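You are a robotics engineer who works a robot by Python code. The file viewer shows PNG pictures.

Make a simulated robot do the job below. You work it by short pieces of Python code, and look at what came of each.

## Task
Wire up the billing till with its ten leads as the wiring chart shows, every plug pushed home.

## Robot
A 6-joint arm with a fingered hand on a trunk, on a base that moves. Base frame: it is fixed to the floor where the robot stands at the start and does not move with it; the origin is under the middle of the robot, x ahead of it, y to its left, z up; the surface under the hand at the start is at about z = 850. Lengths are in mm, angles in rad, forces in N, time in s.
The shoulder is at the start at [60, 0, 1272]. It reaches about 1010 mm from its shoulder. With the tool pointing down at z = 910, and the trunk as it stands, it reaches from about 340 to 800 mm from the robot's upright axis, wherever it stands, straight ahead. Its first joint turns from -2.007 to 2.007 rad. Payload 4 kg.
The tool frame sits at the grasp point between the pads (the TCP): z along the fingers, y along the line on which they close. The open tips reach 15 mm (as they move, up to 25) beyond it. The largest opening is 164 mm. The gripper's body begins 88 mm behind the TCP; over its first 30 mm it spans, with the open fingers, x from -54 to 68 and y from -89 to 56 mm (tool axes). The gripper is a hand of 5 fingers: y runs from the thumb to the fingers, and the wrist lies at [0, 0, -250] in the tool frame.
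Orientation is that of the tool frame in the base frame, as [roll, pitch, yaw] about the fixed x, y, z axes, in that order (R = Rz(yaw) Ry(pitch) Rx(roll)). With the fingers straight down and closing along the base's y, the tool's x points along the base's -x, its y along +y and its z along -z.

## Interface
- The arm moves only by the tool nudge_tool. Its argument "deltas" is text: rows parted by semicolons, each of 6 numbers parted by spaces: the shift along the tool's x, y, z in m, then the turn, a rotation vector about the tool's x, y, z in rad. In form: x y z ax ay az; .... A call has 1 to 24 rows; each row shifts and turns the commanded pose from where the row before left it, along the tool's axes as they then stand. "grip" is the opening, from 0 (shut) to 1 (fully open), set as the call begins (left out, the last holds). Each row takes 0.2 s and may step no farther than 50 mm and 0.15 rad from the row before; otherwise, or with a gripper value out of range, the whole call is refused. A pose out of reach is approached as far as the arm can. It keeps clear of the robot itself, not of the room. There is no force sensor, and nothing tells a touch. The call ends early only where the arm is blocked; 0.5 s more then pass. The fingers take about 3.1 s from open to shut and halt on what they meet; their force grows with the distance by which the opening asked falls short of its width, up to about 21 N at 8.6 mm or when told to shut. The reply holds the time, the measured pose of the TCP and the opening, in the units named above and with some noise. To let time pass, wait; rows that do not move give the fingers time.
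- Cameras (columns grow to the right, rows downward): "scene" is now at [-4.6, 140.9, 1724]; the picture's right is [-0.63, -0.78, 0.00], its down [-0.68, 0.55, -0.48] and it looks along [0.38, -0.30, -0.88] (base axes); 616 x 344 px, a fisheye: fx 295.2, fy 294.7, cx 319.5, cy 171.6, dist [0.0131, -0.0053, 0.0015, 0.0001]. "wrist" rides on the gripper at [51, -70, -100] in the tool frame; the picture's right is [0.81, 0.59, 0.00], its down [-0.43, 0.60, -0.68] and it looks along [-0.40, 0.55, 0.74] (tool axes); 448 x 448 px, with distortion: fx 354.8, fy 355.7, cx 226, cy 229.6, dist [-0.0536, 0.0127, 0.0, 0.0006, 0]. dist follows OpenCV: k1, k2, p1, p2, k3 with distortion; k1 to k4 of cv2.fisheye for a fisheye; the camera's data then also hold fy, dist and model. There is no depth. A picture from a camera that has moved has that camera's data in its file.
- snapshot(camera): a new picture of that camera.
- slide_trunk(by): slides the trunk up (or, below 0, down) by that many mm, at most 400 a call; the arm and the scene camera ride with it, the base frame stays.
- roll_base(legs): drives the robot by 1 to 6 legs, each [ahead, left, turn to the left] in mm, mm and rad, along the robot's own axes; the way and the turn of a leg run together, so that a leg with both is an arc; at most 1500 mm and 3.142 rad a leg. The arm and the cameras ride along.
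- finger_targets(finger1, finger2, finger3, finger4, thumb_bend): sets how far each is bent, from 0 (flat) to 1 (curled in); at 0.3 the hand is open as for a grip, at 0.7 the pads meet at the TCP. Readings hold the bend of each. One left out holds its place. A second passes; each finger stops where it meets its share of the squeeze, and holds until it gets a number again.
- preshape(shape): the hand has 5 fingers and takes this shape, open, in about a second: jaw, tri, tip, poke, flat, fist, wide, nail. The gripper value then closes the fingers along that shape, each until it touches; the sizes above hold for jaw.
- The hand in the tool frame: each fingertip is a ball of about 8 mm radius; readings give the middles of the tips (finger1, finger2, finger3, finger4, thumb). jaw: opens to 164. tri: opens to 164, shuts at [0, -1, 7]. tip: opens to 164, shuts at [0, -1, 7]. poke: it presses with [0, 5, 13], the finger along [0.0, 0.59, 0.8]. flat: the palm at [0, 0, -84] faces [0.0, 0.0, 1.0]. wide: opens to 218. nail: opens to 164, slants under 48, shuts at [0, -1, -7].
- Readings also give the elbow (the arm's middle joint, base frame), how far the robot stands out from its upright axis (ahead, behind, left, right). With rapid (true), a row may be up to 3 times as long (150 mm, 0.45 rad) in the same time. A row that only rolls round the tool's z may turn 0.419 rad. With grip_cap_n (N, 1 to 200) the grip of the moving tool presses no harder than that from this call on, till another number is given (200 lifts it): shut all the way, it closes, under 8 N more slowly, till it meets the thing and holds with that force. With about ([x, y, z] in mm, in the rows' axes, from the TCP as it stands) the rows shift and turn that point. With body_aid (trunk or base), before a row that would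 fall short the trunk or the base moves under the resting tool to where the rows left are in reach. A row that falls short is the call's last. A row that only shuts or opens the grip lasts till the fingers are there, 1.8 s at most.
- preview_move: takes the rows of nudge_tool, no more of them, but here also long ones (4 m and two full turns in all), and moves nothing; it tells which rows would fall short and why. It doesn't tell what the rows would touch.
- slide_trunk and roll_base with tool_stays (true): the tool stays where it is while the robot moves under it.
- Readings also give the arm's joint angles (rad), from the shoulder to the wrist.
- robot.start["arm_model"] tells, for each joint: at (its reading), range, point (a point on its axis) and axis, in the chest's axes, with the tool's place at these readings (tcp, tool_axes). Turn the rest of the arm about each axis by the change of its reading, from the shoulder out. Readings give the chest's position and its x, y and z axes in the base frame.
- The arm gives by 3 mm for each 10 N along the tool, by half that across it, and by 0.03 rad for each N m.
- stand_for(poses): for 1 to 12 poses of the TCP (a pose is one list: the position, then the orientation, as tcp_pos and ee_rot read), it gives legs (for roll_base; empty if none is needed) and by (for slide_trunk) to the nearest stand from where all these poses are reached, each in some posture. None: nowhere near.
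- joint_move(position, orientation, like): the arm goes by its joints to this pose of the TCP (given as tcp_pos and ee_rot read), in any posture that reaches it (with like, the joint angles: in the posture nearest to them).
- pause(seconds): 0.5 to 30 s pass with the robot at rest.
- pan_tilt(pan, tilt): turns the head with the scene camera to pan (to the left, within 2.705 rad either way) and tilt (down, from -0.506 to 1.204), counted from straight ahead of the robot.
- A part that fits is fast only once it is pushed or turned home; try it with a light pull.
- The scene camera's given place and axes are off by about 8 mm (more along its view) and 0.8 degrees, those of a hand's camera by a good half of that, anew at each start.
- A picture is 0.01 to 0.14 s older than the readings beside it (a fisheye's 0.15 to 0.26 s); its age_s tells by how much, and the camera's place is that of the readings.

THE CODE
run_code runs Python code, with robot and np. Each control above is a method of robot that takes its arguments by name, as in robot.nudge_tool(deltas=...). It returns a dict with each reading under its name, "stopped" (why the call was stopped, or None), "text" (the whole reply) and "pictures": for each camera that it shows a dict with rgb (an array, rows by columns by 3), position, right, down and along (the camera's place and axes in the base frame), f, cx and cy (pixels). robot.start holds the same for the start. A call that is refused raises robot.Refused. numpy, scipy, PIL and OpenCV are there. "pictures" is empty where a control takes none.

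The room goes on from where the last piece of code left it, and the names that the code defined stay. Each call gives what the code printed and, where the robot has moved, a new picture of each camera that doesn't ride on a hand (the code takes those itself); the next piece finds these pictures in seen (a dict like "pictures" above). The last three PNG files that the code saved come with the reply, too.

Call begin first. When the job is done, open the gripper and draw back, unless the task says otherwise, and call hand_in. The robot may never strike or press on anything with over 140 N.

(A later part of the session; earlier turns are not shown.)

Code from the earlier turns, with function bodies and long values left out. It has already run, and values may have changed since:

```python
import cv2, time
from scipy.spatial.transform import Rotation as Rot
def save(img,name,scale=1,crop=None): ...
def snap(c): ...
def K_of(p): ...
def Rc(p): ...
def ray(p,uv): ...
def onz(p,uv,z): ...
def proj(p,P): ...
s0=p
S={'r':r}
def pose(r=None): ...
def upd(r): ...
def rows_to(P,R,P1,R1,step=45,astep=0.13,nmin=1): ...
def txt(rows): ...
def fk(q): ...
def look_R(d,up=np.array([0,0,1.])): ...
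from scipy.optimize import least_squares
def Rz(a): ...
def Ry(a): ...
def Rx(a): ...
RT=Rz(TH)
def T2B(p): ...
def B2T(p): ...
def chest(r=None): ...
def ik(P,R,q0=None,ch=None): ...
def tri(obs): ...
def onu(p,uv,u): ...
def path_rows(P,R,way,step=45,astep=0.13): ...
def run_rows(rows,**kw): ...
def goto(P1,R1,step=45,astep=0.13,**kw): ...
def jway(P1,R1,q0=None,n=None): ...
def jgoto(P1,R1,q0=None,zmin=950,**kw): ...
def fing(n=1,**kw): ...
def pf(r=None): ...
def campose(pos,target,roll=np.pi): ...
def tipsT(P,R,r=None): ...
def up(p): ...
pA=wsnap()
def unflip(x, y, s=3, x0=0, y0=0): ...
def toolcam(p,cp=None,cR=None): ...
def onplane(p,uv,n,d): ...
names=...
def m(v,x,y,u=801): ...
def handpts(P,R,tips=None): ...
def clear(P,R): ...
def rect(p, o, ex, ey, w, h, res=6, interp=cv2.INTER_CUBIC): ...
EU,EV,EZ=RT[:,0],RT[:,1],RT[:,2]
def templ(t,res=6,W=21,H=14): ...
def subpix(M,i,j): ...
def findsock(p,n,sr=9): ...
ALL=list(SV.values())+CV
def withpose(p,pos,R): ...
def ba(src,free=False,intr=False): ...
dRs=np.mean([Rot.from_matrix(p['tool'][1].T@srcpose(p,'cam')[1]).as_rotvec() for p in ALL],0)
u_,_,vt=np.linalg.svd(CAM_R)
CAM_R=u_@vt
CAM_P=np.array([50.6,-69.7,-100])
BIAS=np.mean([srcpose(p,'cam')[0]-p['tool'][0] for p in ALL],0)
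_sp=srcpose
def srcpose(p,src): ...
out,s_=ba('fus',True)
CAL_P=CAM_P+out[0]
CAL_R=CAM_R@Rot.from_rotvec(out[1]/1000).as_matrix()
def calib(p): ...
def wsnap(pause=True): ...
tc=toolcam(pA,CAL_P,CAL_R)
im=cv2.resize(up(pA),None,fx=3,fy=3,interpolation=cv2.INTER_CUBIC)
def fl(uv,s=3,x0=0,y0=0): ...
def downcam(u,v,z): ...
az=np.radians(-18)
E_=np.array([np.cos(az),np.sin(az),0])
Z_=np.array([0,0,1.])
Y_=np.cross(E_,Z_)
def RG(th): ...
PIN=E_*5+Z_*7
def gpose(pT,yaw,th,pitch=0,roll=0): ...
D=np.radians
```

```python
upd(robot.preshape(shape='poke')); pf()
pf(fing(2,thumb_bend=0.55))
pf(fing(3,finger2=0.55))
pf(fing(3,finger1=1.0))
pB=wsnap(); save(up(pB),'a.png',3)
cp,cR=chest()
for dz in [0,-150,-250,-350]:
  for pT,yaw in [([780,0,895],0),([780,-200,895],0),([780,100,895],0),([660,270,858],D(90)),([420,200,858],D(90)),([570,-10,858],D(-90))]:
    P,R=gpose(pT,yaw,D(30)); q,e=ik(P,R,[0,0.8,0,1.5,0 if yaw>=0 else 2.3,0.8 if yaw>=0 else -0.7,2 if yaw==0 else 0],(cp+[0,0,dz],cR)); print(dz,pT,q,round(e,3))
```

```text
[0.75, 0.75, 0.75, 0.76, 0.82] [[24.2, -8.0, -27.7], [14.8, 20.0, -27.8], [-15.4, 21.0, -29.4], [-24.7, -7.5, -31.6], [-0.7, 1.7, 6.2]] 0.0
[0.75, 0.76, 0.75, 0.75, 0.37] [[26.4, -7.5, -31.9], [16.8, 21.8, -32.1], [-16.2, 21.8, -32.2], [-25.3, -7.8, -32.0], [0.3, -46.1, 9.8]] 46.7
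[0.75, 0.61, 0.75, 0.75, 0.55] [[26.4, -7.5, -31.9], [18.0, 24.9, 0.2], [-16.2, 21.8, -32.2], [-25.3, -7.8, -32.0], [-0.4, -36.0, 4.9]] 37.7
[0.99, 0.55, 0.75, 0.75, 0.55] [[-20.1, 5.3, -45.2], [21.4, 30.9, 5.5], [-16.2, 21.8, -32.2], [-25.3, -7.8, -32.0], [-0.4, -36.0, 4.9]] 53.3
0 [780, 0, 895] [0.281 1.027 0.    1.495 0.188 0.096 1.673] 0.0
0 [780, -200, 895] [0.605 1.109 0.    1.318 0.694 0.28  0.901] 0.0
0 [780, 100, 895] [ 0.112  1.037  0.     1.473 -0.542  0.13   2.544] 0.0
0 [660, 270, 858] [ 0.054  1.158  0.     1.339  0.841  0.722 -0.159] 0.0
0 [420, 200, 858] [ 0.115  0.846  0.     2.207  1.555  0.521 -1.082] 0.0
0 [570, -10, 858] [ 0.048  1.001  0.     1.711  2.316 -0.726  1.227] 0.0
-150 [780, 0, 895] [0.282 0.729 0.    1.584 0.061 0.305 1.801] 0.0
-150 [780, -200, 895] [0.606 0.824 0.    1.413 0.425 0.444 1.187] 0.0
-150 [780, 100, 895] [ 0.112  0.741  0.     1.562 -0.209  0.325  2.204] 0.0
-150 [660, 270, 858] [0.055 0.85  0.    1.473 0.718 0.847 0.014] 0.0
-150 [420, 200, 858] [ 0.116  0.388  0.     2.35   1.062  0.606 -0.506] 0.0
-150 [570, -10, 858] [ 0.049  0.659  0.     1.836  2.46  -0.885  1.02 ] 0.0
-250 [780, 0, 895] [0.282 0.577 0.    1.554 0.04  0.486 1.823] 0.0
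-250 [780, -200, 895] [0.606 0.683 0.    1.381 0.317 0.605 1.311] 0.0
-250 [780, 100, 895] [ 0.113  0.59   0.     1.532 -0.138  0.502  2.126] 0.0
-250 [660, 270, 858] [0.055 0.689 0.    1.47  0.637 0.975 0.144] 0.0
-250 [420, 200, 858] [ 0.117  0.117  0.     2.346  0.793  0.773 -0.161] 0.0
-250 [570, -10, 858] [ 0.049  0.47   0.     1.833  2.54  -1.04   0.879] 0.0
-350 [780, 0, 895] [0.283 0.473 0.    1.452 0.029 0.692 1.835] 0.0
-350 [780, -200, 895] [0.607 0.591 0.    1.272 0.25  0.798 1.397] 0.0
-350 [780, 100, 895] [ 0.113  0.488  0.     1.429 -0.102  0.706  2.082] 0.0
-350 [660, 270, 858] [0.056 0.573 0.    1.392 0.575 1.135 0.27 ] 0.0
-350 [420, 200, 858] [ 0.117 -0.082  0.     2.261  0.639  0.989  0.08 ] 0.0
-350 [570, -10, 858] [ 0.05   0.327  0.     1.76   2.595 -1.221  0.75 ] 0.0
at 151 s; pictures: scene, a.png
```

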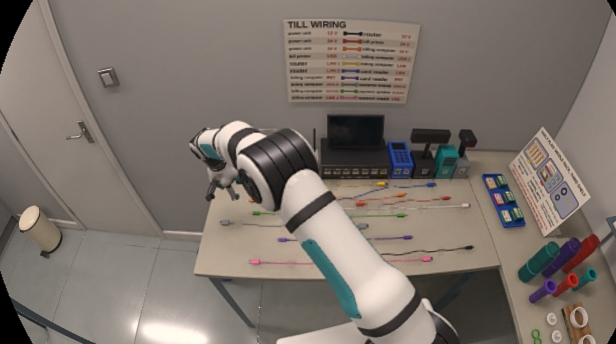

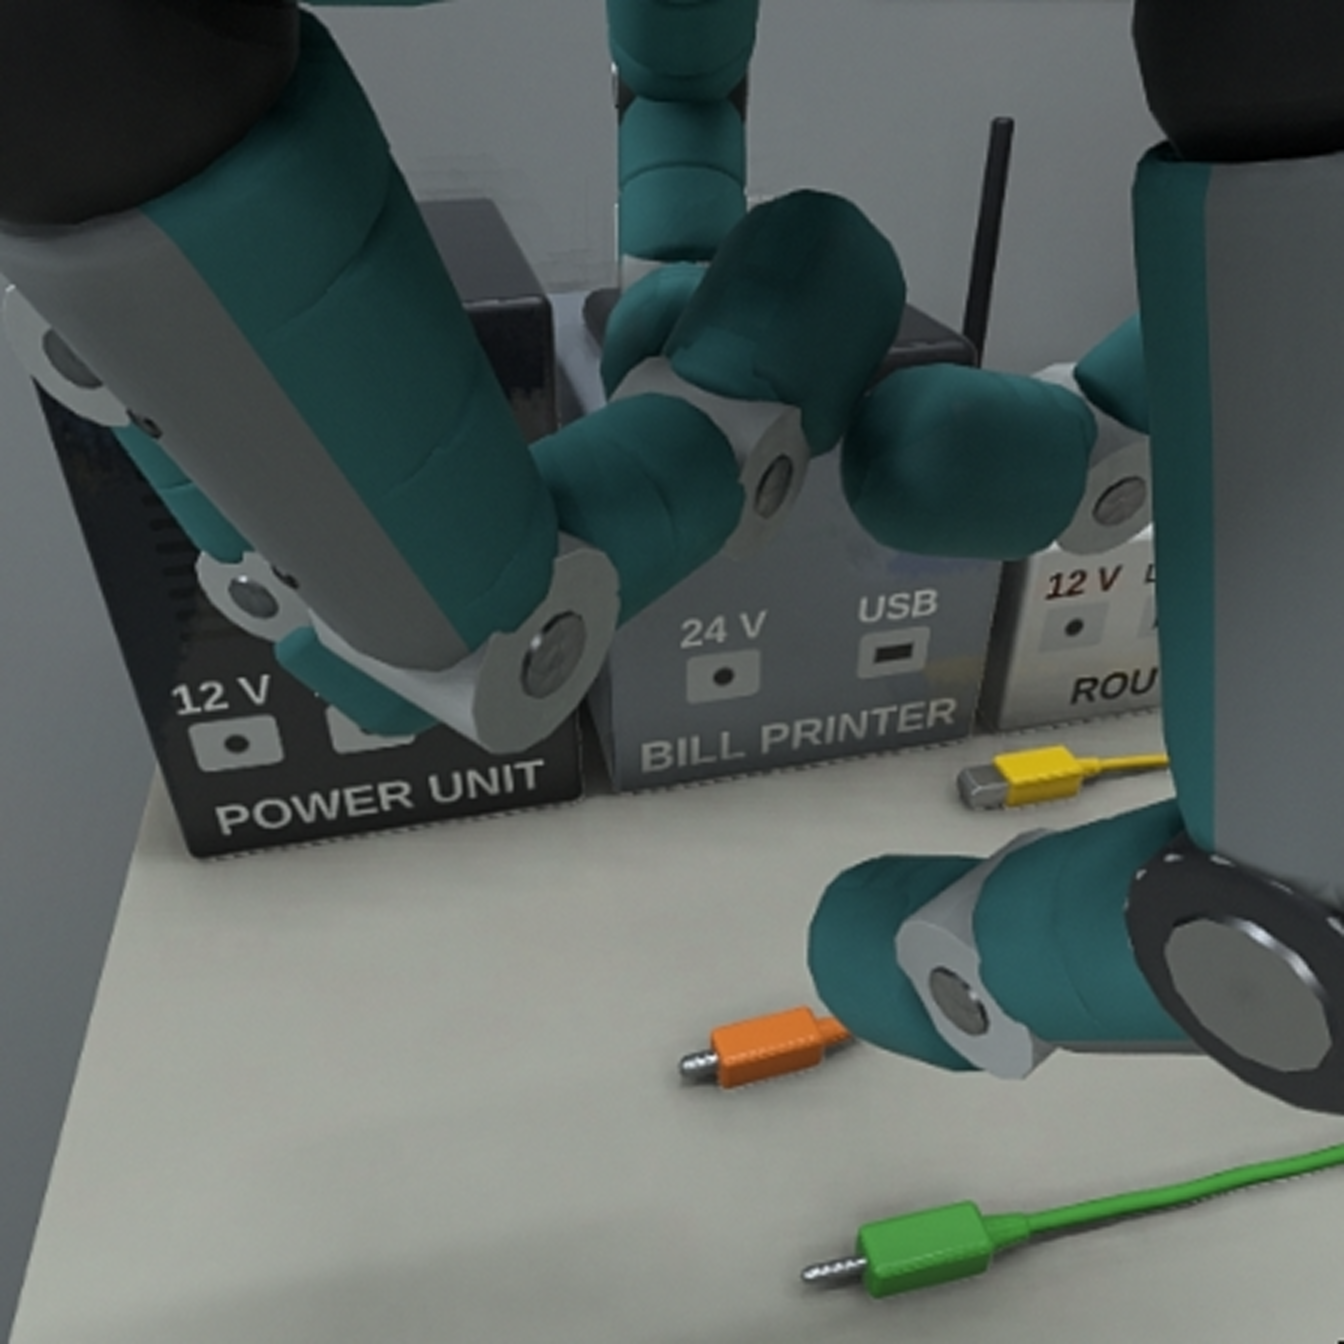

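```python
ALLC=[calib(p) for p in ALL]
def topview(p,u0=340,u1=830,v0=-540,v1=620,res=1.5,z=856,grid=50):
    im=rect(p,T2B([(u0+u1)/2,(v0+v1)/2,z]),-EV,-EU,v1-v0,u1-u0,res).copy()
    if grid:
        for u in range(int(np.ceil(u0/grid))*grid,int(u1),grid):
            y=int((u1-u)*res); cv2.line(im,(0,y),(8,y),(255,255,0),1); cv2.putText(im,str(u),(10,y+4),0,0.4,(255,255,0),1)
            for v in range(int(np.ceil(v0/grid))*grid,int(v1),grid): cv2.circle(im,(int((v1-v)*res),y),1,(255,255,0),-1)
        for v in range(int(np.ceil(v0/grid))*grid,int(v1),grid):
            x=int((v1-v)*res); cv2.putText(im,str(v),(x-12,12),0,0.4,(255,255,0),1)
    return im
save(topview(s0),'s.png')
save(topview(ALLC[17],600,820,150,480,4,857,20),'a.png')
```

```text
at 151 s; pictures: s.png, a.png
```

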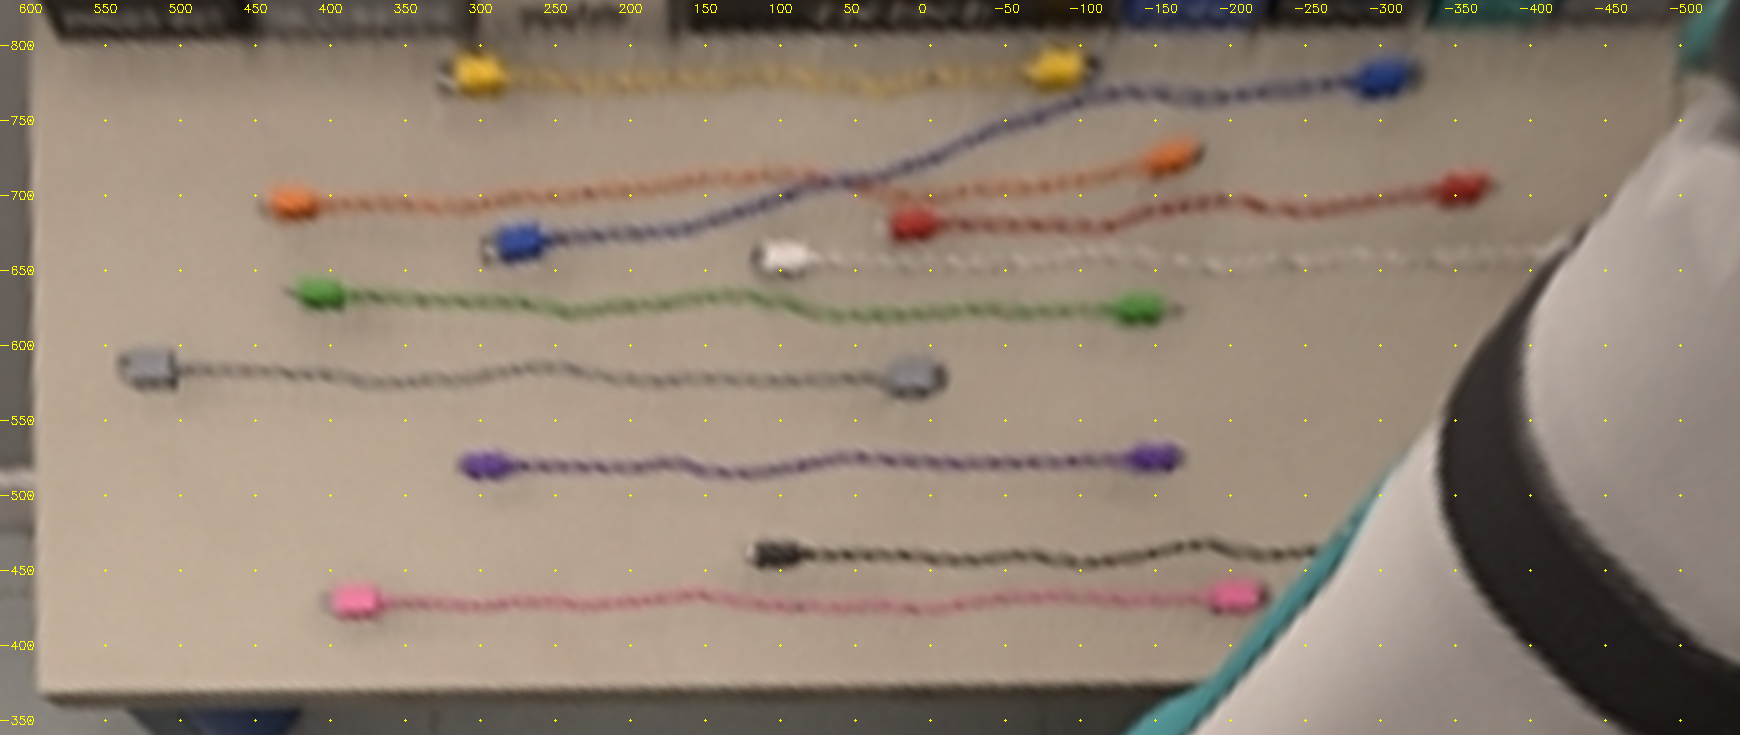

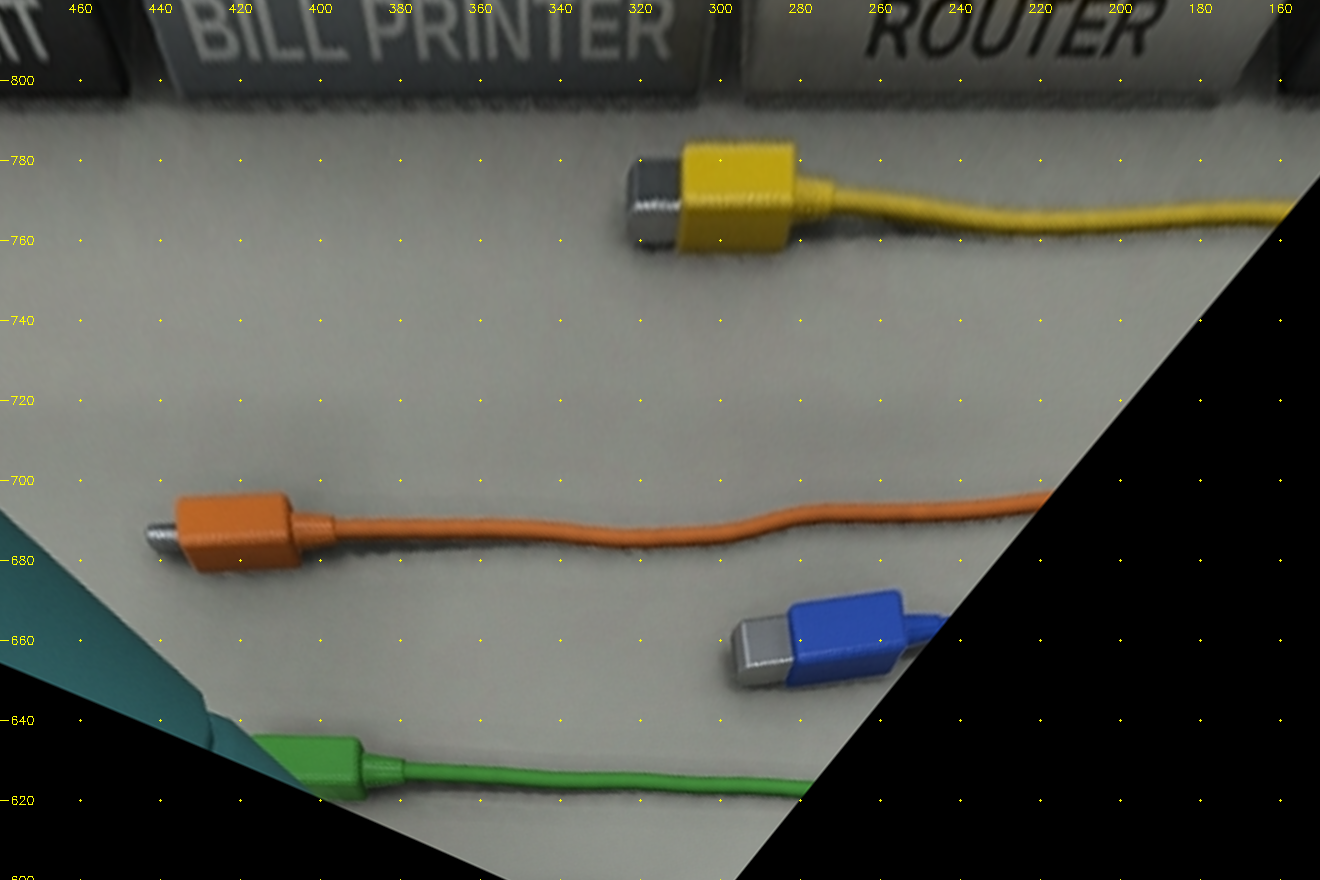

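```python
def gnow(r=None,P=None,R=None):
    if P is None: P,R=pose(r)
    G=RT.T@R@RG(S['th']).T; return B2T(P+R@PIN), np.degrees(Rot.from_matrix(G).as_euler('ZYX'))
S['th']=D(28)
r=upd(robot.slide_trunk(by=-200,tool_stays=True)); print(r['tcp_pos'],r['chest position'],r['joint angles'])
def jmove(P,R,like):
    q,e=ik(P,R,like); assert e<1e-3,(q,e)
    r=upd(robot.joint_move(position=[float(x) for x in P],orientation=[float(x) for x in Rot.from_matrix(R).as_euler('xyz')],like=[float(x) for x in q]))
    S['cmd']=(P.copy(),R.copy()); return r
P,R=gpose([660,264,1000],D(96),S['th']); t=S['r']['time']
r=jmove(P,R,[0,0.8,0,1.5,0.7,0.9,0]); print(r['text']); print(gnow())
```

```text
[717.5, 286.0, 1014.6] [1.9, 2.4, 1072.0] [-0.482, 0.768, 0.0, 0.998, -0.22, 1.234, 0.387]
time: 157.1
tcp_pos: [704.1, 83.6, 1004.1]
ee_rot: [-2.977, -0.466, 1.071]
grip_width: 55.1
shape: fingers
bend: [1.0, 0.55, 0.75, 0.75, 0.55]
fingertips: [[-20.0, 7.4, -46.6], [21.4, 30.9, 5.5], [-16.2, 21.8, -32.2], [-25.3, -7.8, -32.0], [-0.4, -36.0, 4.9]]
joint angles: [0.054, 0.614, 0.0, 1.332, 0.529, 1.199, 0.211]
elbow: [296.8, -11.3, 1339.5]
trunk travel left (down, up): [-600.0, 390.0]
robot x, y, heading: [-1.1, -2.9, 0.001]
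stands out: [779.0, 308.0, 308.0, 308.0]
chest position: [2.8, 1.0, 1072.1]
chest axes: [[1.0, 0.0, -0.0021], [0.0, 1.0, -0.0008], [0.0021, 0.0008, 1.0]]
head pan, tilt: [-0.251, 0.799]
(array([ 660.729,  262.871, 1000.294]), array([95.936, -0.201,  0.021]))
at 157 s; pictures: scene
```

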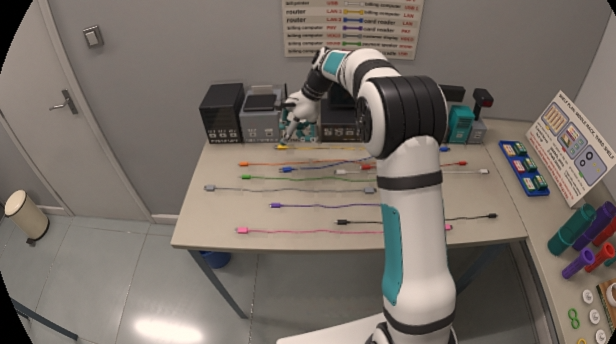

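```python
def move(P1,R1,step=30,astep=0.1,nmin=1,**kw):
    P,R=S['cmd']; r=run_rows(rows_to(P,R,np.array(P1,float),R1,step,astep,nmin),**kw)
    if r['stopped']: S['cmd']=pose()
    else: S['cmd']=(np.array(P1,float),R1.copy())
    return r
def gmove(pT,yaw,pitch=0,roll=0,**kw):
    P,R=gpose(pT,yaw,S['th'],pitch,roll); return move(P,R,**kw)
gmove([662,240,895],D(96)); print(gnow())
p1=wsnap(); save(up(p1),'a.png',2.5); print(gnow(P=p1['P'],R=p1['R']))
```

```text
(array([661.644, 241.426, 893.379]), array([96.05 , -0.093,  0.061]))
(array([661.762, 241.552, 893.702]), array([96.051, -0.058,  0.006]))
at 159 s; pictures: scene, a.png
```

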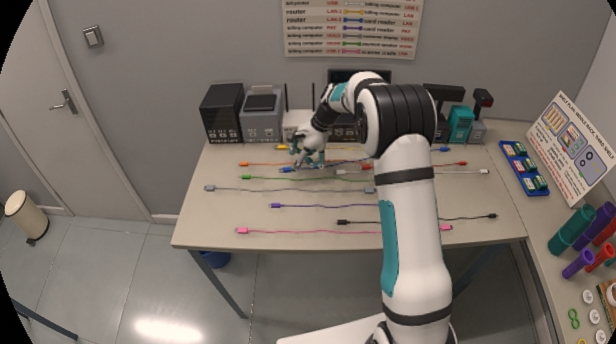

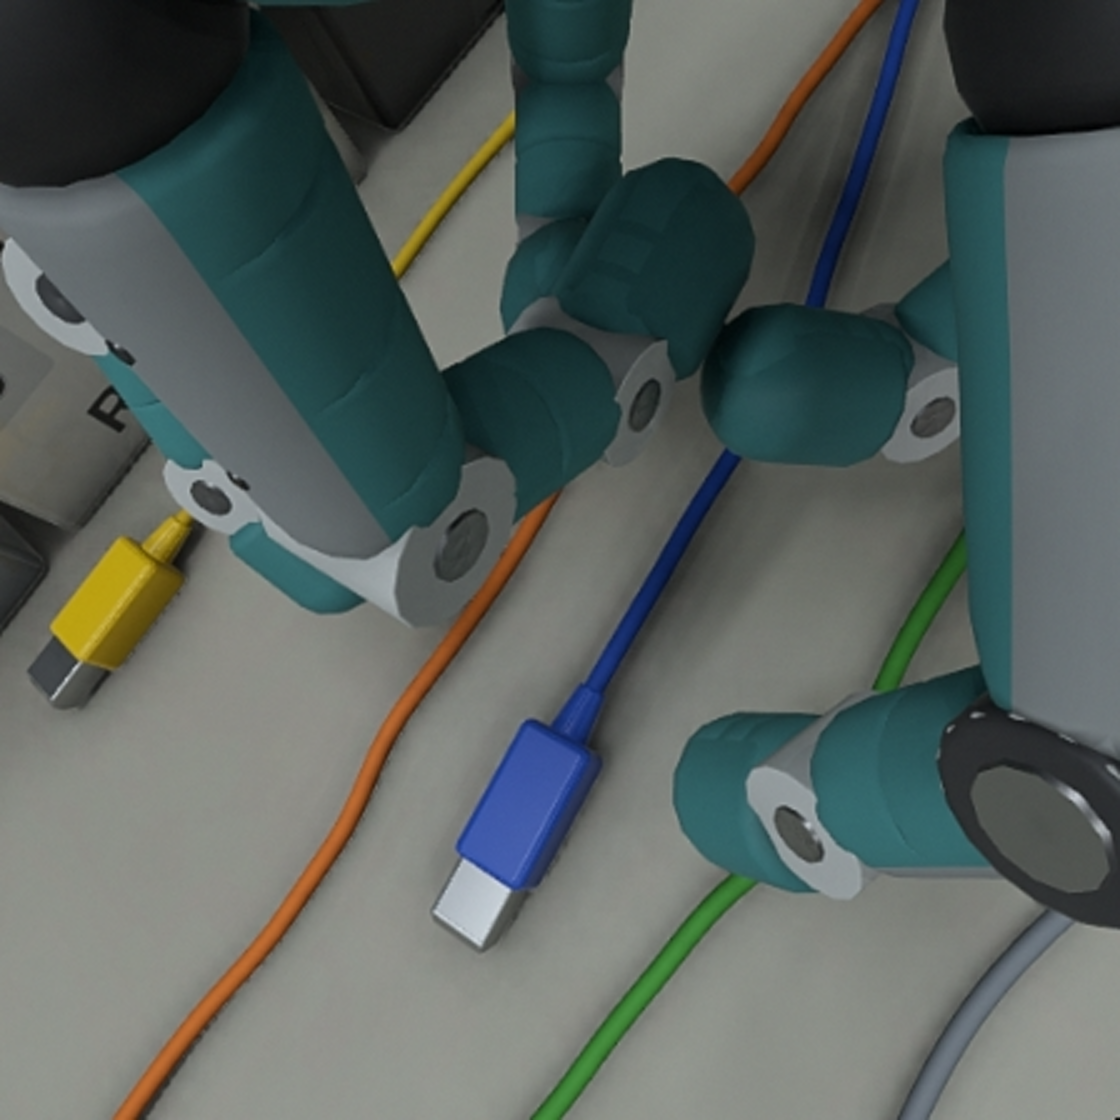

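```python
from scipy.ndimage import map_coordinates
FP=355.
def parts(d):
    L,W,H,N,w,h=d['L'],d['W'],d['H'],d['N'],d['w'],d['h']; r=d.get('r',1.3)
    body=np.array([[x,y,z] for x in(-L+r,-r) for y in(-W/2+r,W/2-r) for z in(-H/2+r,H/2-r)])
    if d['round']: nose=(np.array([[-3,0,0],[N-w/2,0,0.]]),w/2)
    else:
        rn=d.get('rn',0.7); nose=(np.array([[x,y,z] for x in(-3,N-rn) for y in(-w/2+rn,w/2-rn) for z in(-h/2+rn,h/2-rn)]),rn)
    return [(body,r),nose,(np.array([[-L+2,0,0],[-L-30,0,0.]]),3.6)]
def und(p,X):
    c=(X-np.array(p['position']))@Rc(p); return c[:,:2]/c[:,2:]*FP, c[:,2]
def dist_px(p,xy):
    x=xy[...,0]/FP;y=xy[...,1]/FP;r2=x*x+y*y;d=p['dist'];f=1+d[0]*r2+d[1]*r2*r2
    return np.stack([p['f']*(x*f+2*d[2]*x*y+d[3]*(r2+2*x*x))+p['cx'],p['fy']*(y*f+d[2]*(r2+2*y*y)+2*d[3]*x*y)+p['cy']],-1)
def hull(xy):
    if len(xy)<=2: return xy
    return xy[cv2.convexHull(xy.astype(np.float32),returnPoints=False).ravel()]
def sdist(E,Hh):
    A=Hh;B=np.roll(Hh,-1,0);AB=B-A
    t=np.clip(((E[:,None]-A)*AB).sum(2)/((AB**2).sum(1)+1e-12),0,1)
    dd=np.linalg.norm(E[:,None]-(A+t[...,None]*AB),axis=2).min(1)
    if len(Hh)>2:
        cr=AB[:,0]*(E[:,None,1]-A[:,1])-AB[:,1]*(E[:,None,0]-A[:,0]); ins=(cr>0).all(1)|(cr<0).all(1); dd=np.where(ins,-dd,dd)
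    return dd
def shapes(p,X0,R,d):
    out=[]
    for pts,r in parts(d):
        xy,z=und(p,X0+pts@R.T); out.append((hull(xy),r*FP/z.mean()))
    return out
def contour(Hh,r,sp=1.5):
    c=Hh.mean(0); n=len(Hh)
    if n>2 and cv2.contourArea(Hh.astype(np.float32),True)<0: Hh=Hh[::-1]
    Ps=[];Ns=[]
    for i in range(n):
        a,b,c2=Hh[i],Hh[(i+1)%n],Hh[(i+2)%n]; l=np.linalg.norm(b-a)
        if l<1e-6: continue
        t=(b-a)/l; nn=np.array([t[1],-t[0]]); k=max(1,int(l/sp))
        for s in (np.arange(k)+.5)/k: Ps.append(a+(b-a)*s+nn*r);Ns.append(nn)
        t2=(c2-b)/(np.linalg.norm(c2-b)+1e-9); a0=np.arctan2(nn[1],nn[0]); da=(np.arctan2(-t2[0],t2[1])-a0)%(2*np.pi)
        if da>np.pi+0.01: continue
        k=int(da*r/sp+0.5)
        for s in (np.arange(k)+.5)/max(k,1):
            m_=np.array([np.cos(a0+da*s),np.sin(a0+da*s)]);Ps.append(b+m_*r);Ns.append(m_)
    return np.array(Ps),np.array(Ns)
def tealmask(p):
    if 'teal' not in p:
        h=cv2.cvtColor(cv2.GaussianBlur(p['rgb'],(0,0),0.8),cv2.COLOR_RGB2HSV)
        m=((h[...,0]>80)&(h[...,0]<98)&(h[...,1]>90)).astype(np.uint8); m=cv2.morphologyEx(m,cv2.MORPH_OPEN,np.ones((3,3),np.uint8))
        p['teal']=cv2.dilate(m,np.ones((5,5),np.uint8))
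    return p['teal']
def edges(p,X0,R,d,sr,chroma,mask=None):
    sh=shapes(p,X0,R,d); out=[]; img=p['rgb'].astype(np.float32); occ=tealmask(p) if mask is None else (tealmask(p)|mask)
    camx=(R.T@(np.array(p['position'])-X0))[0]
    for k in (0,1):
        Ps,Ns=contour(*sh[k]); ok=np.ones(len(Ps),bool)
        for j in range(3):
            if j==k or (k==0 and j==1 and camx<0): continue
            ok&=sdist(Ps,sh[j][0])-sh[j][1]>1.5
        Ps,Ns=Ps[ok],Ns[ok]
        if not len(Ps): out.append(np.zeros((0,2))); continue
        ts=np.arange(-sr-1,sr+1.01,0.25); uv=dist_px(p,Ps[:,None]+ts[None,:,None]*Ns[:,None])
        prof=np.stack([map_coordinates(img[...,c],[uv[...,1],uv[...,0]],order=1,mode='nearest') for c in range(3)],-1)
        oc=map_coordinates(occ,[uv[...,1],uv[...,0]],order=0,mode='constant',cval=1)
        if chroma and k==0:
            lum=prof.mean(2,keepdims=True); prof=(prof-lum)+0.15*lum
        g=np.linalg.norm(prof[:,6:]-prof[:,:-6],axis=2); tg=ts[3:-3]
        gw=g*np.exp(-0.5*(tg/(sr*0.8))**2); i=gw.argmax(1); E=[]
        for a in range(len(Ps)):
            j=i[a]
            while 0<j<len(tg)-1 and max(g[a,j-1],g[a,j+1])>g[a,j]: j+=1 if g[a,j+1]>g[a,j-1] else -1
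            if j<2 or j>len(tg)-3 or g[a,j]<9 or oc[a,j:j+7].any() or oc[a,len(ts)//2]: continue
            ww=np.clip(g[a,max(j-4,0):j+5]-0.6*g[a,j],0,None); tt=(ww*tg[max(j-4,0):j+5]).sum()/ww.sum()
            E.append(Ps[a]+Ns[a]*tt)
        out.append(np.array(E).reshape(-1,2))
    return out
def fitplug(views,x0,model,prior,chroma=True,srs=(6,4,3,2,2),wn=0.5,mask=None):
    # model(x,p)->(X0,R,dims) in the frame of p's camera pose; prior = sigma of each parameter
    x0=np.array(x0,float);x=x0.copy();prior=np.array(prior,float)
    for sr in srs:
        Es=[edges(p,*model(x,p),sr,chroma,mask) for p in views]
        def f(x):
            res=[]
            for p,E in zip(views,Es):
                sh=shapes(p,*model(x,p))
                for k in(0,1):
                    if len(E[k]): res.append((sdist(E[k],sh[k][0])-sh[k][1])*(1 if k==0 else wn))
            res=np.concatenate(res+[np.zeros(0)]); fs=0.3 if sr<=3 else 1.0
            res=np.sign(res)*fs*np.sqrt(np.log1p((res/fs)**2))
            return np.r_[res,(x-x0)/prior*0.7]
        s=least_squares(f,x,x_scale=np.minimum(prior,1),max_nfev=25); x=s.x
    n=len(s.fun)-len(x)
    return x,Es,(n,round(float(np.sqrt(np.mean(s.fun[:n]**2))),3) if n else None)
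def drawplug(p,X0,R,d,E=None,half=70,s=5,extra=()):
    c=proj(p,X0-R[:,0]*8); x0,y0=int(c[0]-half),int(c[1]-half)
    M=np.array([[-s,0,(x0+2*half)*s],[0,-s,(y0+2*half)*s]],float)
    im=cv2.warpAffine(p['rgb'],M,(2*half*s,2*half*s),flags=cv2.INTER_CUBIC)
    tf=lambda uv:(np.array(uv).reshape(-1,2)@M[:,:2].T+M[:,2])
    for Hh,r in shapes(p,X0,R,d)[:2]:
        Ps,_=contour(Hh,r,2.0)
        for q in tf(dist_px(p,Ps)): cv2.circle(im,(int(q[0]*16),int(q[1]*16)),12,(255,255,0),-1,cv2.LINE_AA,4)
    if E is not None:
        for e in E:
            for q in tf(dist_px(p,e)): cv2.circle(im,(int(q[0]*16),int(q[1]*16)),10,(255,0,0),-1,cv2.LINE_AA,4)
    for X,col in extra:
        cv2.polylines(im,[(tf(proj(p,X))*16).astype(np.int32)],True,col,1,cv2.LINE_AA,4)
    return im
DIM={'lan':dict(L=28,W=16,H=14,N=14,w=11.7,h=9,round=False)}
def m_dims(t,nv):
    def model(x,p):
        d=dict(DIM[t]); d.update(L=x[4],W=x[5],H=x[6],N=x[7],w=x[8],h=x[9])
        i=p['vi']; return T2B(np.array([x[0],x[1],x[2]])+x[10+3*i:13+3*i]),RT@Rz(D(x[3])),d
    return model
def dimfit(t,views,u,v,yaw,chroma=True):
    for i,p in enumerate(views): p['vi']=i
    d=DIM[t]; mo=m_dims(t,len(views))
    x,Es,st=fitplug(views,[u,v,850.5+d['H']/2,yaw,d['L'],d['W'],d['H'],d['N'],d['w'],d['h']]+[0]*3*len(views),mo,[5,5,3,5,3,3,3,3,3,3]+[0.4]*3*len(views),chroma)
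    print(x[:10],'table',x[2]-x[6]/2,st); print(x[10:].reshape(-1,3).round(1).tolist())
    return x,[drawplug(p,*mo(x,p),E,50,4) for p,E in zip(views,Es)]
def seenin(X,vs):
    out=[]
    for p in vs:
        uv=proj(p,T2B(X))
        if 35<uv[0]<413 and 35<uv[1]<413 and not tealmask(p)[int(uv[1]),int(uv[0])] and (T2B(X)-p['position'])@p['along']>0: out.append(p)
    return out
def tile(ims,n):
    ims=list(ims)+[np.zeros_like(ims[0])]*(-len(ims)%n); return np.vstack([np.hstack(ims[i:i+n]) for i in range(0,len(ims),n)])
vs=[p1]+seenin([660,275,857],ALLC)
x,ims=dimfit('lan',vs,659.5,282,96); save(tile(ims,3),'a.png')
```

```text
[658.494 282.588 855.649  98.211  27.364  14.682  12.853  11.595  10.971
   8.743] table 849.2223881580126 (434, 0.18)
[[0.4, 0.4, 0.3], [0.3, -0.4, 0.0], [-0.9, -0.1, -0.5], [0.3, 0.1, 0.2]]
at 159 s; pictures: a.png
```

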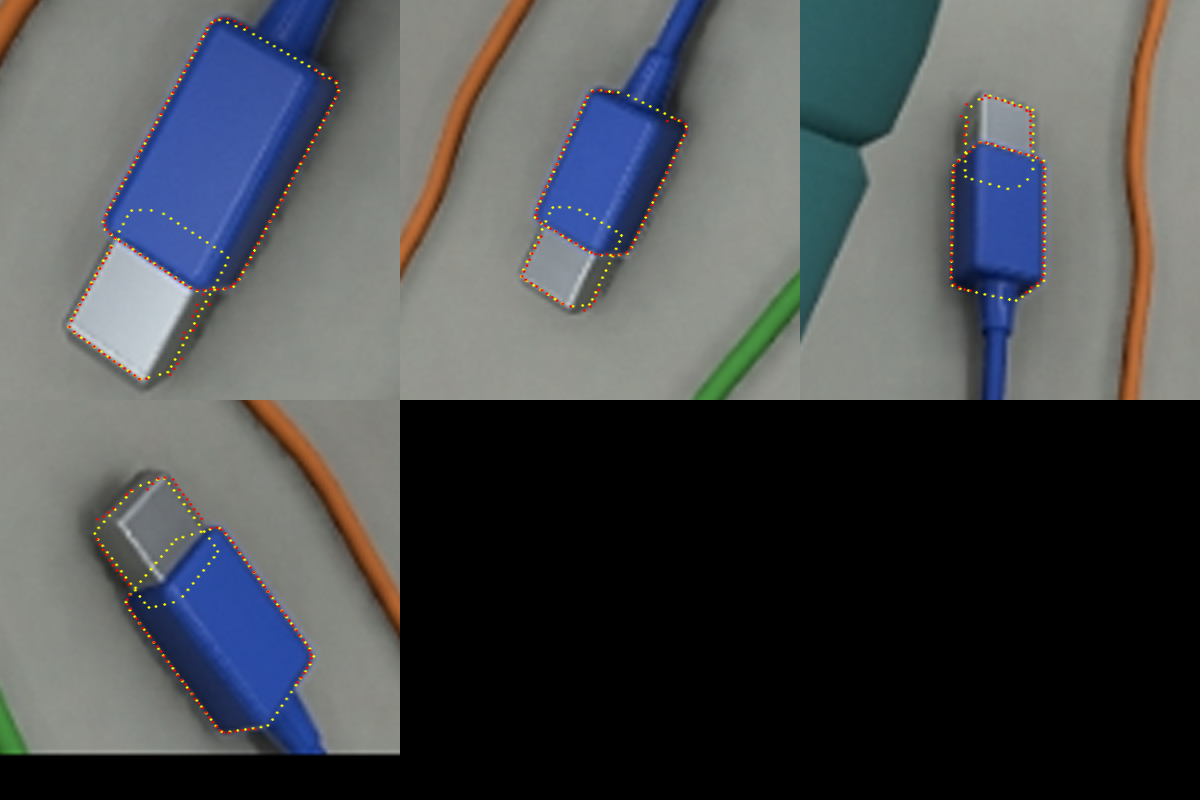

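```python
DIM['lan'].update(L=27.4,W=14.7,H=12.9,N=13,w=11.7,h=8.5)
DIM['bar']=dict(L=27.4,W=12,H=12,N=10,w=5.5,h=5.5,round=True)
DIM['snd']=dict(L=27.4,W=11,H=11,N=14,w=3.5,h=3.5,round=True)
DIM['usb']=dict(L=27.4,W=16,H=10,N=10,w=12,h=4.5,round=False)
allims=[]
for t,u,v,yaw,ch in [('lan',770,310,90,1),('lan',772,-100,-90,1),('bar',687,435,90,1),('bar',715,-178,-80,1),('bar',673,18,90,1),('usb',650,108,90,0)]:
    vs=seenin([u,v,857],ALLC)[:7]; print(t,len(vs))
    x,ims=dimfit(t,vs,u,v,yaw,ch); allims+=ims[:3]+[np.zeros_like(ims[0])]*max(0,3-len(ims))
save(tile(allims,6),'a.png',0.75)
```

```text
lan 7
[769.342 309.272 856.654  90.386  27.008  14.048  12.549  12.262  13.254
   7.054] table 850.3792146769088 (484, 0.174)
[[0.3, -0.0, 0.4], [-0.1, -0.5, -0.5], [0.2, 0.0, 0.2], [0.4, 0.5, 0.6], [-0.5, -0.1, -0.5], [0.4, 0.2, 0.4], [-0.6, -0.1, -0.6]]
lan 7
[ 771.118 -101.9    857.211  -89.946   27.324   14.256   12.311   12.626
   13.451    6.889] table 851.0551540116844 (506, 0.16)
[[0.1, 0.3, -0.0], [-0.0, -0.0, -0.1], [-0.2, -0.3, 0.0], [0.4, -0.1, 0.3], [-0.1, 0.1, -0.0], [0.3, 0.1, 0.2], [-0.4, -0.0, -0.4]]
bar 4
[685.465 432.884 857.136  92.153  27.236  11.809  11.145   8.644   2.106
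   5.5  ] table 851.5638139732483 (295, 0.169)
[[0.4, 0.1, 0.3], [0.1, -0.3, -0.2], [0.2, 0.6, 0.3], [-0.8, -0.4, -0.4]]
bar 5
[ 716.632 -175.291  856.613  -78.638   27.178   11.09    11.902   10.207
    5.59     5.5  ] table 850.6620688053687 (343, 0.155)
[[0.1, 0.3, 0.2], [0.0, -0.0, -0.0], [0.3, -0.1, 0.2], [-0.3, -0.3, -0.2], [-0.1, 0.1, -0.1]]
bar 7
[669.917  22.683 857.108  93.313  27.179  11.707  11.544   8.72    2.112
   5.5  ] table 851.3360684315604 (582, 0.177)
[[-0.2, -0.3, 0.2], [0.1, 0.6, 0.4], [-0.1, 0.1, -0.1], [0.4, -0.5, 0.0], [-0.4, -0.1, -0.3], [0.0, 0.4, -0.2], [0.2, -0.2, 0.1]]
usb 5
[649.351 106.642 859.11   90.732  27.081  15.557   5.235   8.495  11.501
   3.414] table 856.4927815866915 (447, 0.218)
[[0.1, -0.6, 0.1], [0.7, -0.2, 0.3], [0.3, 0.7, 0.1], [-1.4, 0.5, -0.5], [0.4, -0.4, 0.0]]
at 159 s; pictures: a.png
```

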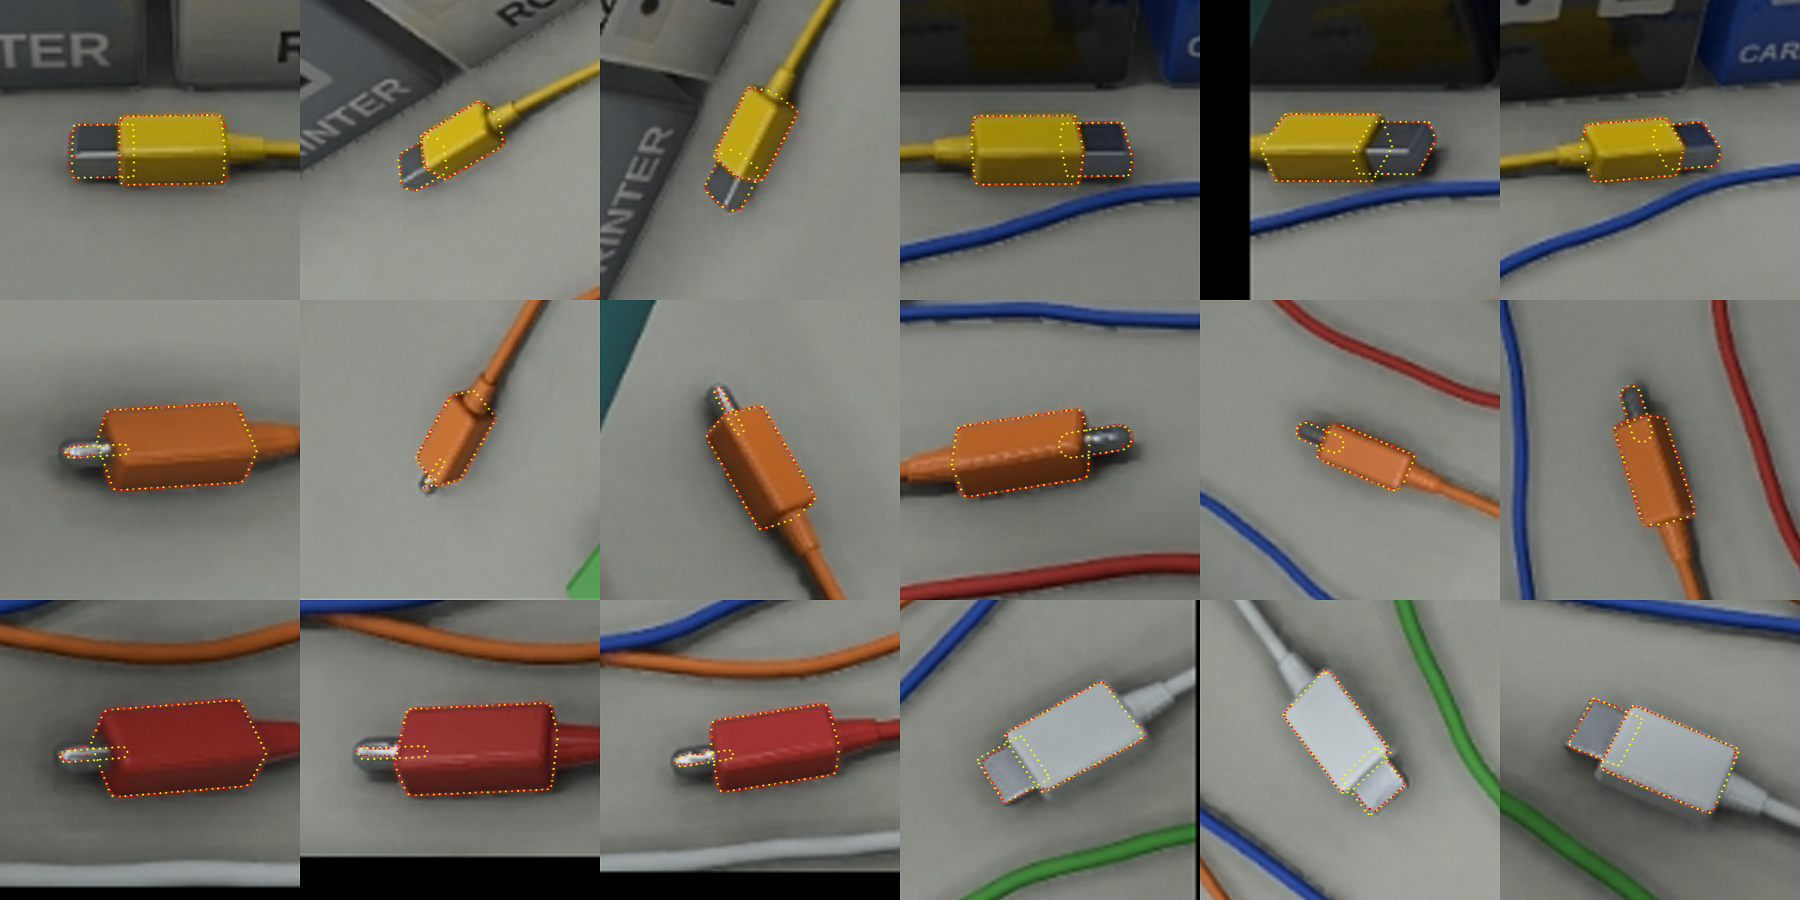

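```python
ZT=850.6
DIM['lan'].update(L=27.3,W=14.5,H=12.6,N=13,w=11.9,h=8.2); DIM['bar'].update(L=27.3,W=11.6,H=11.6,N=10.2)
def m_table(t):
    def model(x,p): return T2B(np.array([x[0],x[1],x[2]])),RT@Rz(D(x[3]))@Ry(D(x[4]))@Rx(D(x[5])),DIM[t]
    return model
def tablefit(t,p,u,v,yaw,chroma=True,srs=(8,5,3,2,2),wn=0.2,sz=0.7,sa=0.3,z=None,pitch=0,roll=0):
    mo=m_table(t); x,Es,st=fitplug([p],[u,v,z or ZT+DIM[t]['H']/2,yaw,pitch,roll],mo,[10,10,sz,10,sa,sa],chroma,srs,wn)
    return x,drawplug(p,*mo(x,p),Es[0]),st
x,im,st=tablefit('lan',p1,658.5,282.6,98); print(x,st)
pf(fing(2,thumb_bend=0.61,finger2=0.61))
def tipsG(r=None):
    r=r or S['r']; return (np.array(r['fingertips'])[[1,4]]-PIN)@RG(S['th']).T
print(tipsG())
yaw=D(x[3]); fw=np.array([np.cos(yaw),np.sin(yaw),0]); pin=np.array([x[0],x[1],0])-19*fw
gmove(pin+[0,0,880],yaw); gmove(pin+[0,0,864],yaw,step=8); p2=wsnap(); print(pin,gnow(P=p2['P'],R=p2['R'])); print(tipsG())
x2,im2,st=tablefit('lan',p2,*x[[0,1,3]],sz=3); print(x2,st)
save(np.hstack([im,im2]),'b.png'); save(up(p2),'a.png',2.5)
```

```text
[658.504 282.629 857.51   98.078   0.069   0.127] (158, 0.164)
[1.0, 0.61, 0.75, 0.75, 0.62] [[-20.0, 7.4, -46.6], [15.8, 21.3, 6.3], [-16.2, 21.8, -32.2], [-25.3, -7.8, -32.0], [-0.3, -24.1, 5.0]] 48.9
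[[  2.713 -25.14    2.235]
 [  0.97   23.013   2.781]]
[661.174 263.818   0.   ] (array([660.48 , 263.026, 862.833]), array([98.065,  0.057,  0.074]))
[[  2.713 -25.14    2.235]
 [  0.97   23.013   2.781]]
[658.779 281.53  857.8    98.074   0.056  -0.037] (192, 0.16)
at 163 s; pictures: scene, b.png, a.png
```

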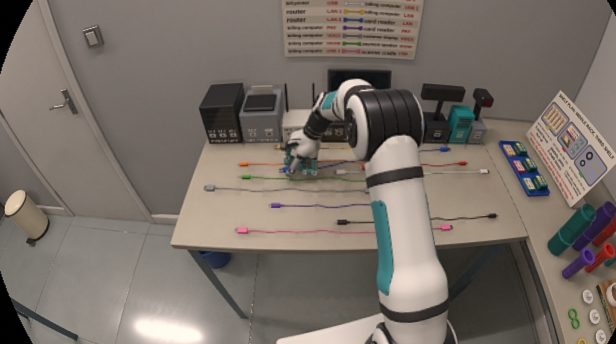

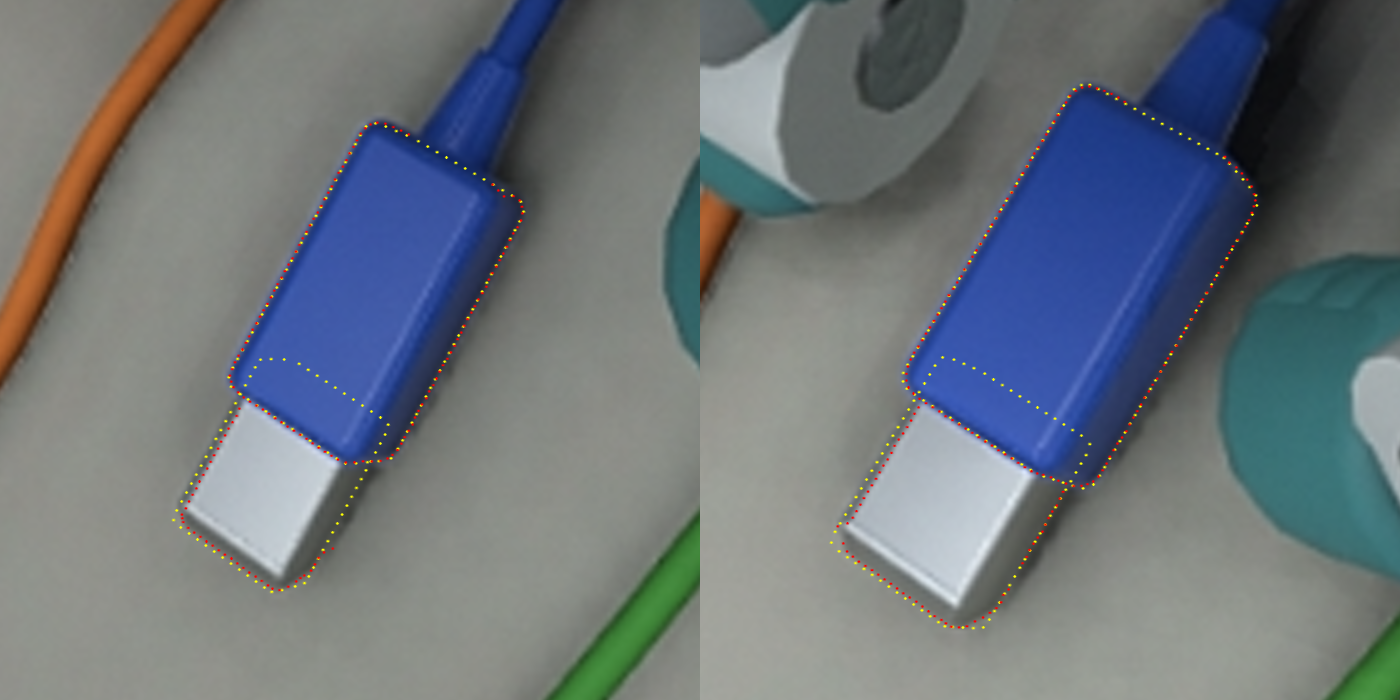

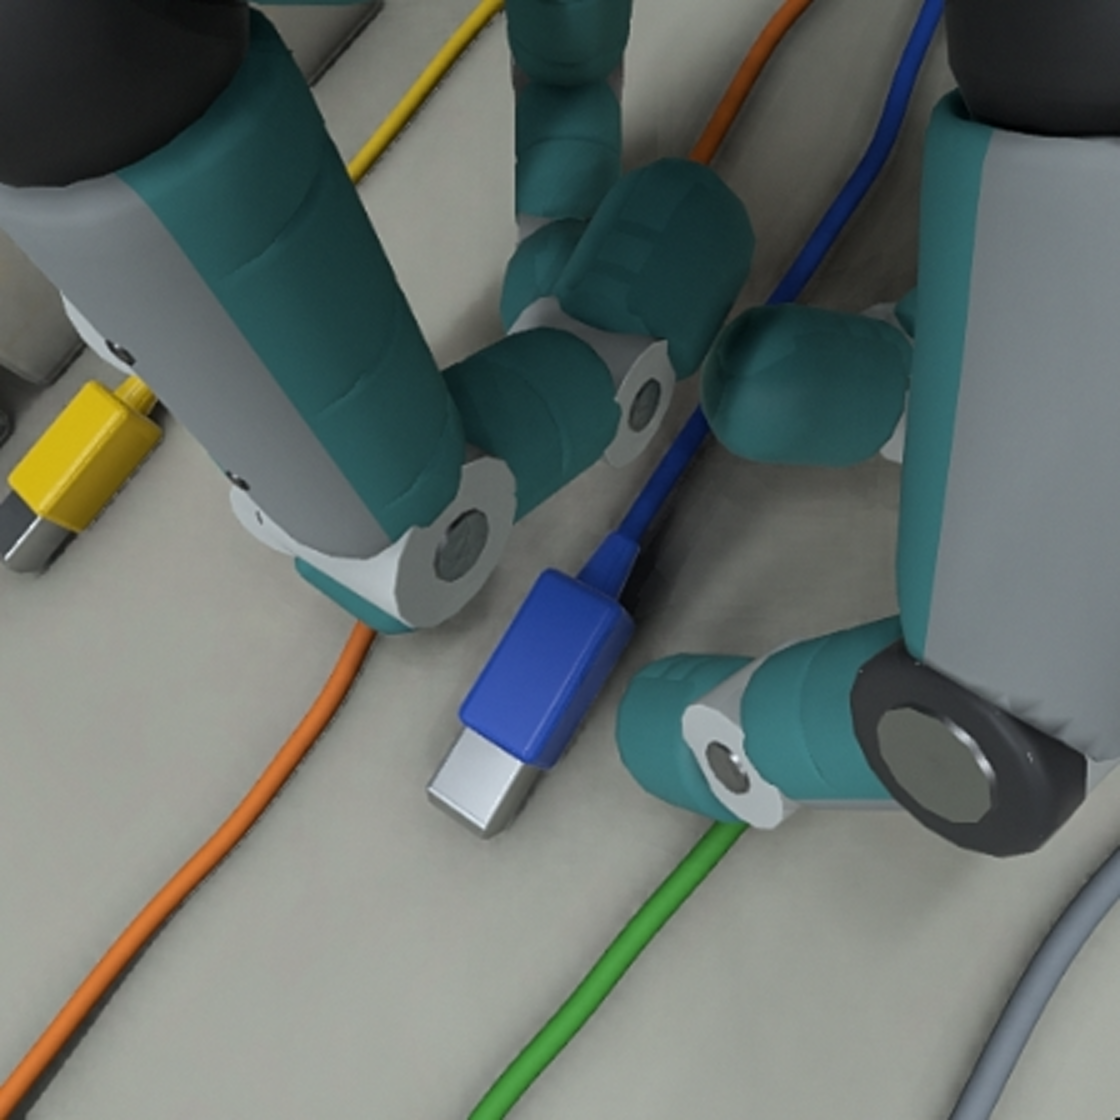

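```python
def m_hand(t):
    def model(x,p): 
        G=p['R']@RG(S['th']).T; return p['P']+p['R']@PIN+G@np.array(x[:3]),G@Rz(D(x[3]))@Ry(D(x[4]))@Rx(D(x[5])),DIM[t]
    return model
def handfit(t,p,x0,prior=(3,3,1.5,5,2,2),chroma=True,srs=(6,4,3,2,2),wn=0.15):
    mo=m_hand(t); x,Es,st=fitplug([p],x0,mo,prior,chroma,srs,wn); return x,drawplug(p,*mo(x,p),Es[0]),st
pf(fing(1,thumb_bend=0.625,finger2=0.635)); print(tipsG())
xh=[19,0,-5,0,0,0]
for z in [862.5,861,859.5]:
    gmove(pin+[0,0,z],yaw); p=wsnap(); xh,im,st=handfit('lan',p,[xh[0],xh[1],xh[2]+1,xh[3],0,0],(3,3,3,5,.2,.2)); print(z,gnow(P=p['P'],R=p['R'])[0],xh,st,tipsG().round(1).tolist(),S['r']['fingertips'][2:4])
save(up(p),'a.png',2.5)
```

```text
[1.0, 0.63, 0.75, 0.75, 0.62] [[-20.0, 7.4, -46.6], [13.2, 18.1, 7.0], [-16.2, 21.8, -32.2], [-25.3, -7.8, -32.0], [0.1, -21.4, 4.3]] 46.4
[[  1.731 -21.293   0.921]
 [  0.241  20.322   3.186]]
862.5 [659.759 263.003 862.546] [18.585 -1.163 -3.78  -0.075  0.024 -0.027] (183, 0.155) [[1.7, -21.3, 0.9], [0.2, 20.3, 3.2]] [[-16.2, 21.8, -32.2], [-25.3, -7.8, -32.0]]
861 [662.212 263.072 861.445] [18.799 -0.348 -2.646 -0.054  0.024 -0.029] (180, 0.162) [[1.7, -21.3, 0.9], [0.2, 20.3, 3.2]] [[-16.2, 21.8, -32.2], [-25.3, -7.8, -32.0]]
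859.5 [660.698 263.32  859.138] [18.907 -0.73  -1.073 -0.075  0.023 -0.024] (193, 0.155) [[1.7, -21.3, 0.9], [0.2, 20.3, 3.2]] [[-16.2, 21.8, -32.2], [-25.3, -7.8, -32.0]]
at 167 s; pictures: scene, a.png
```

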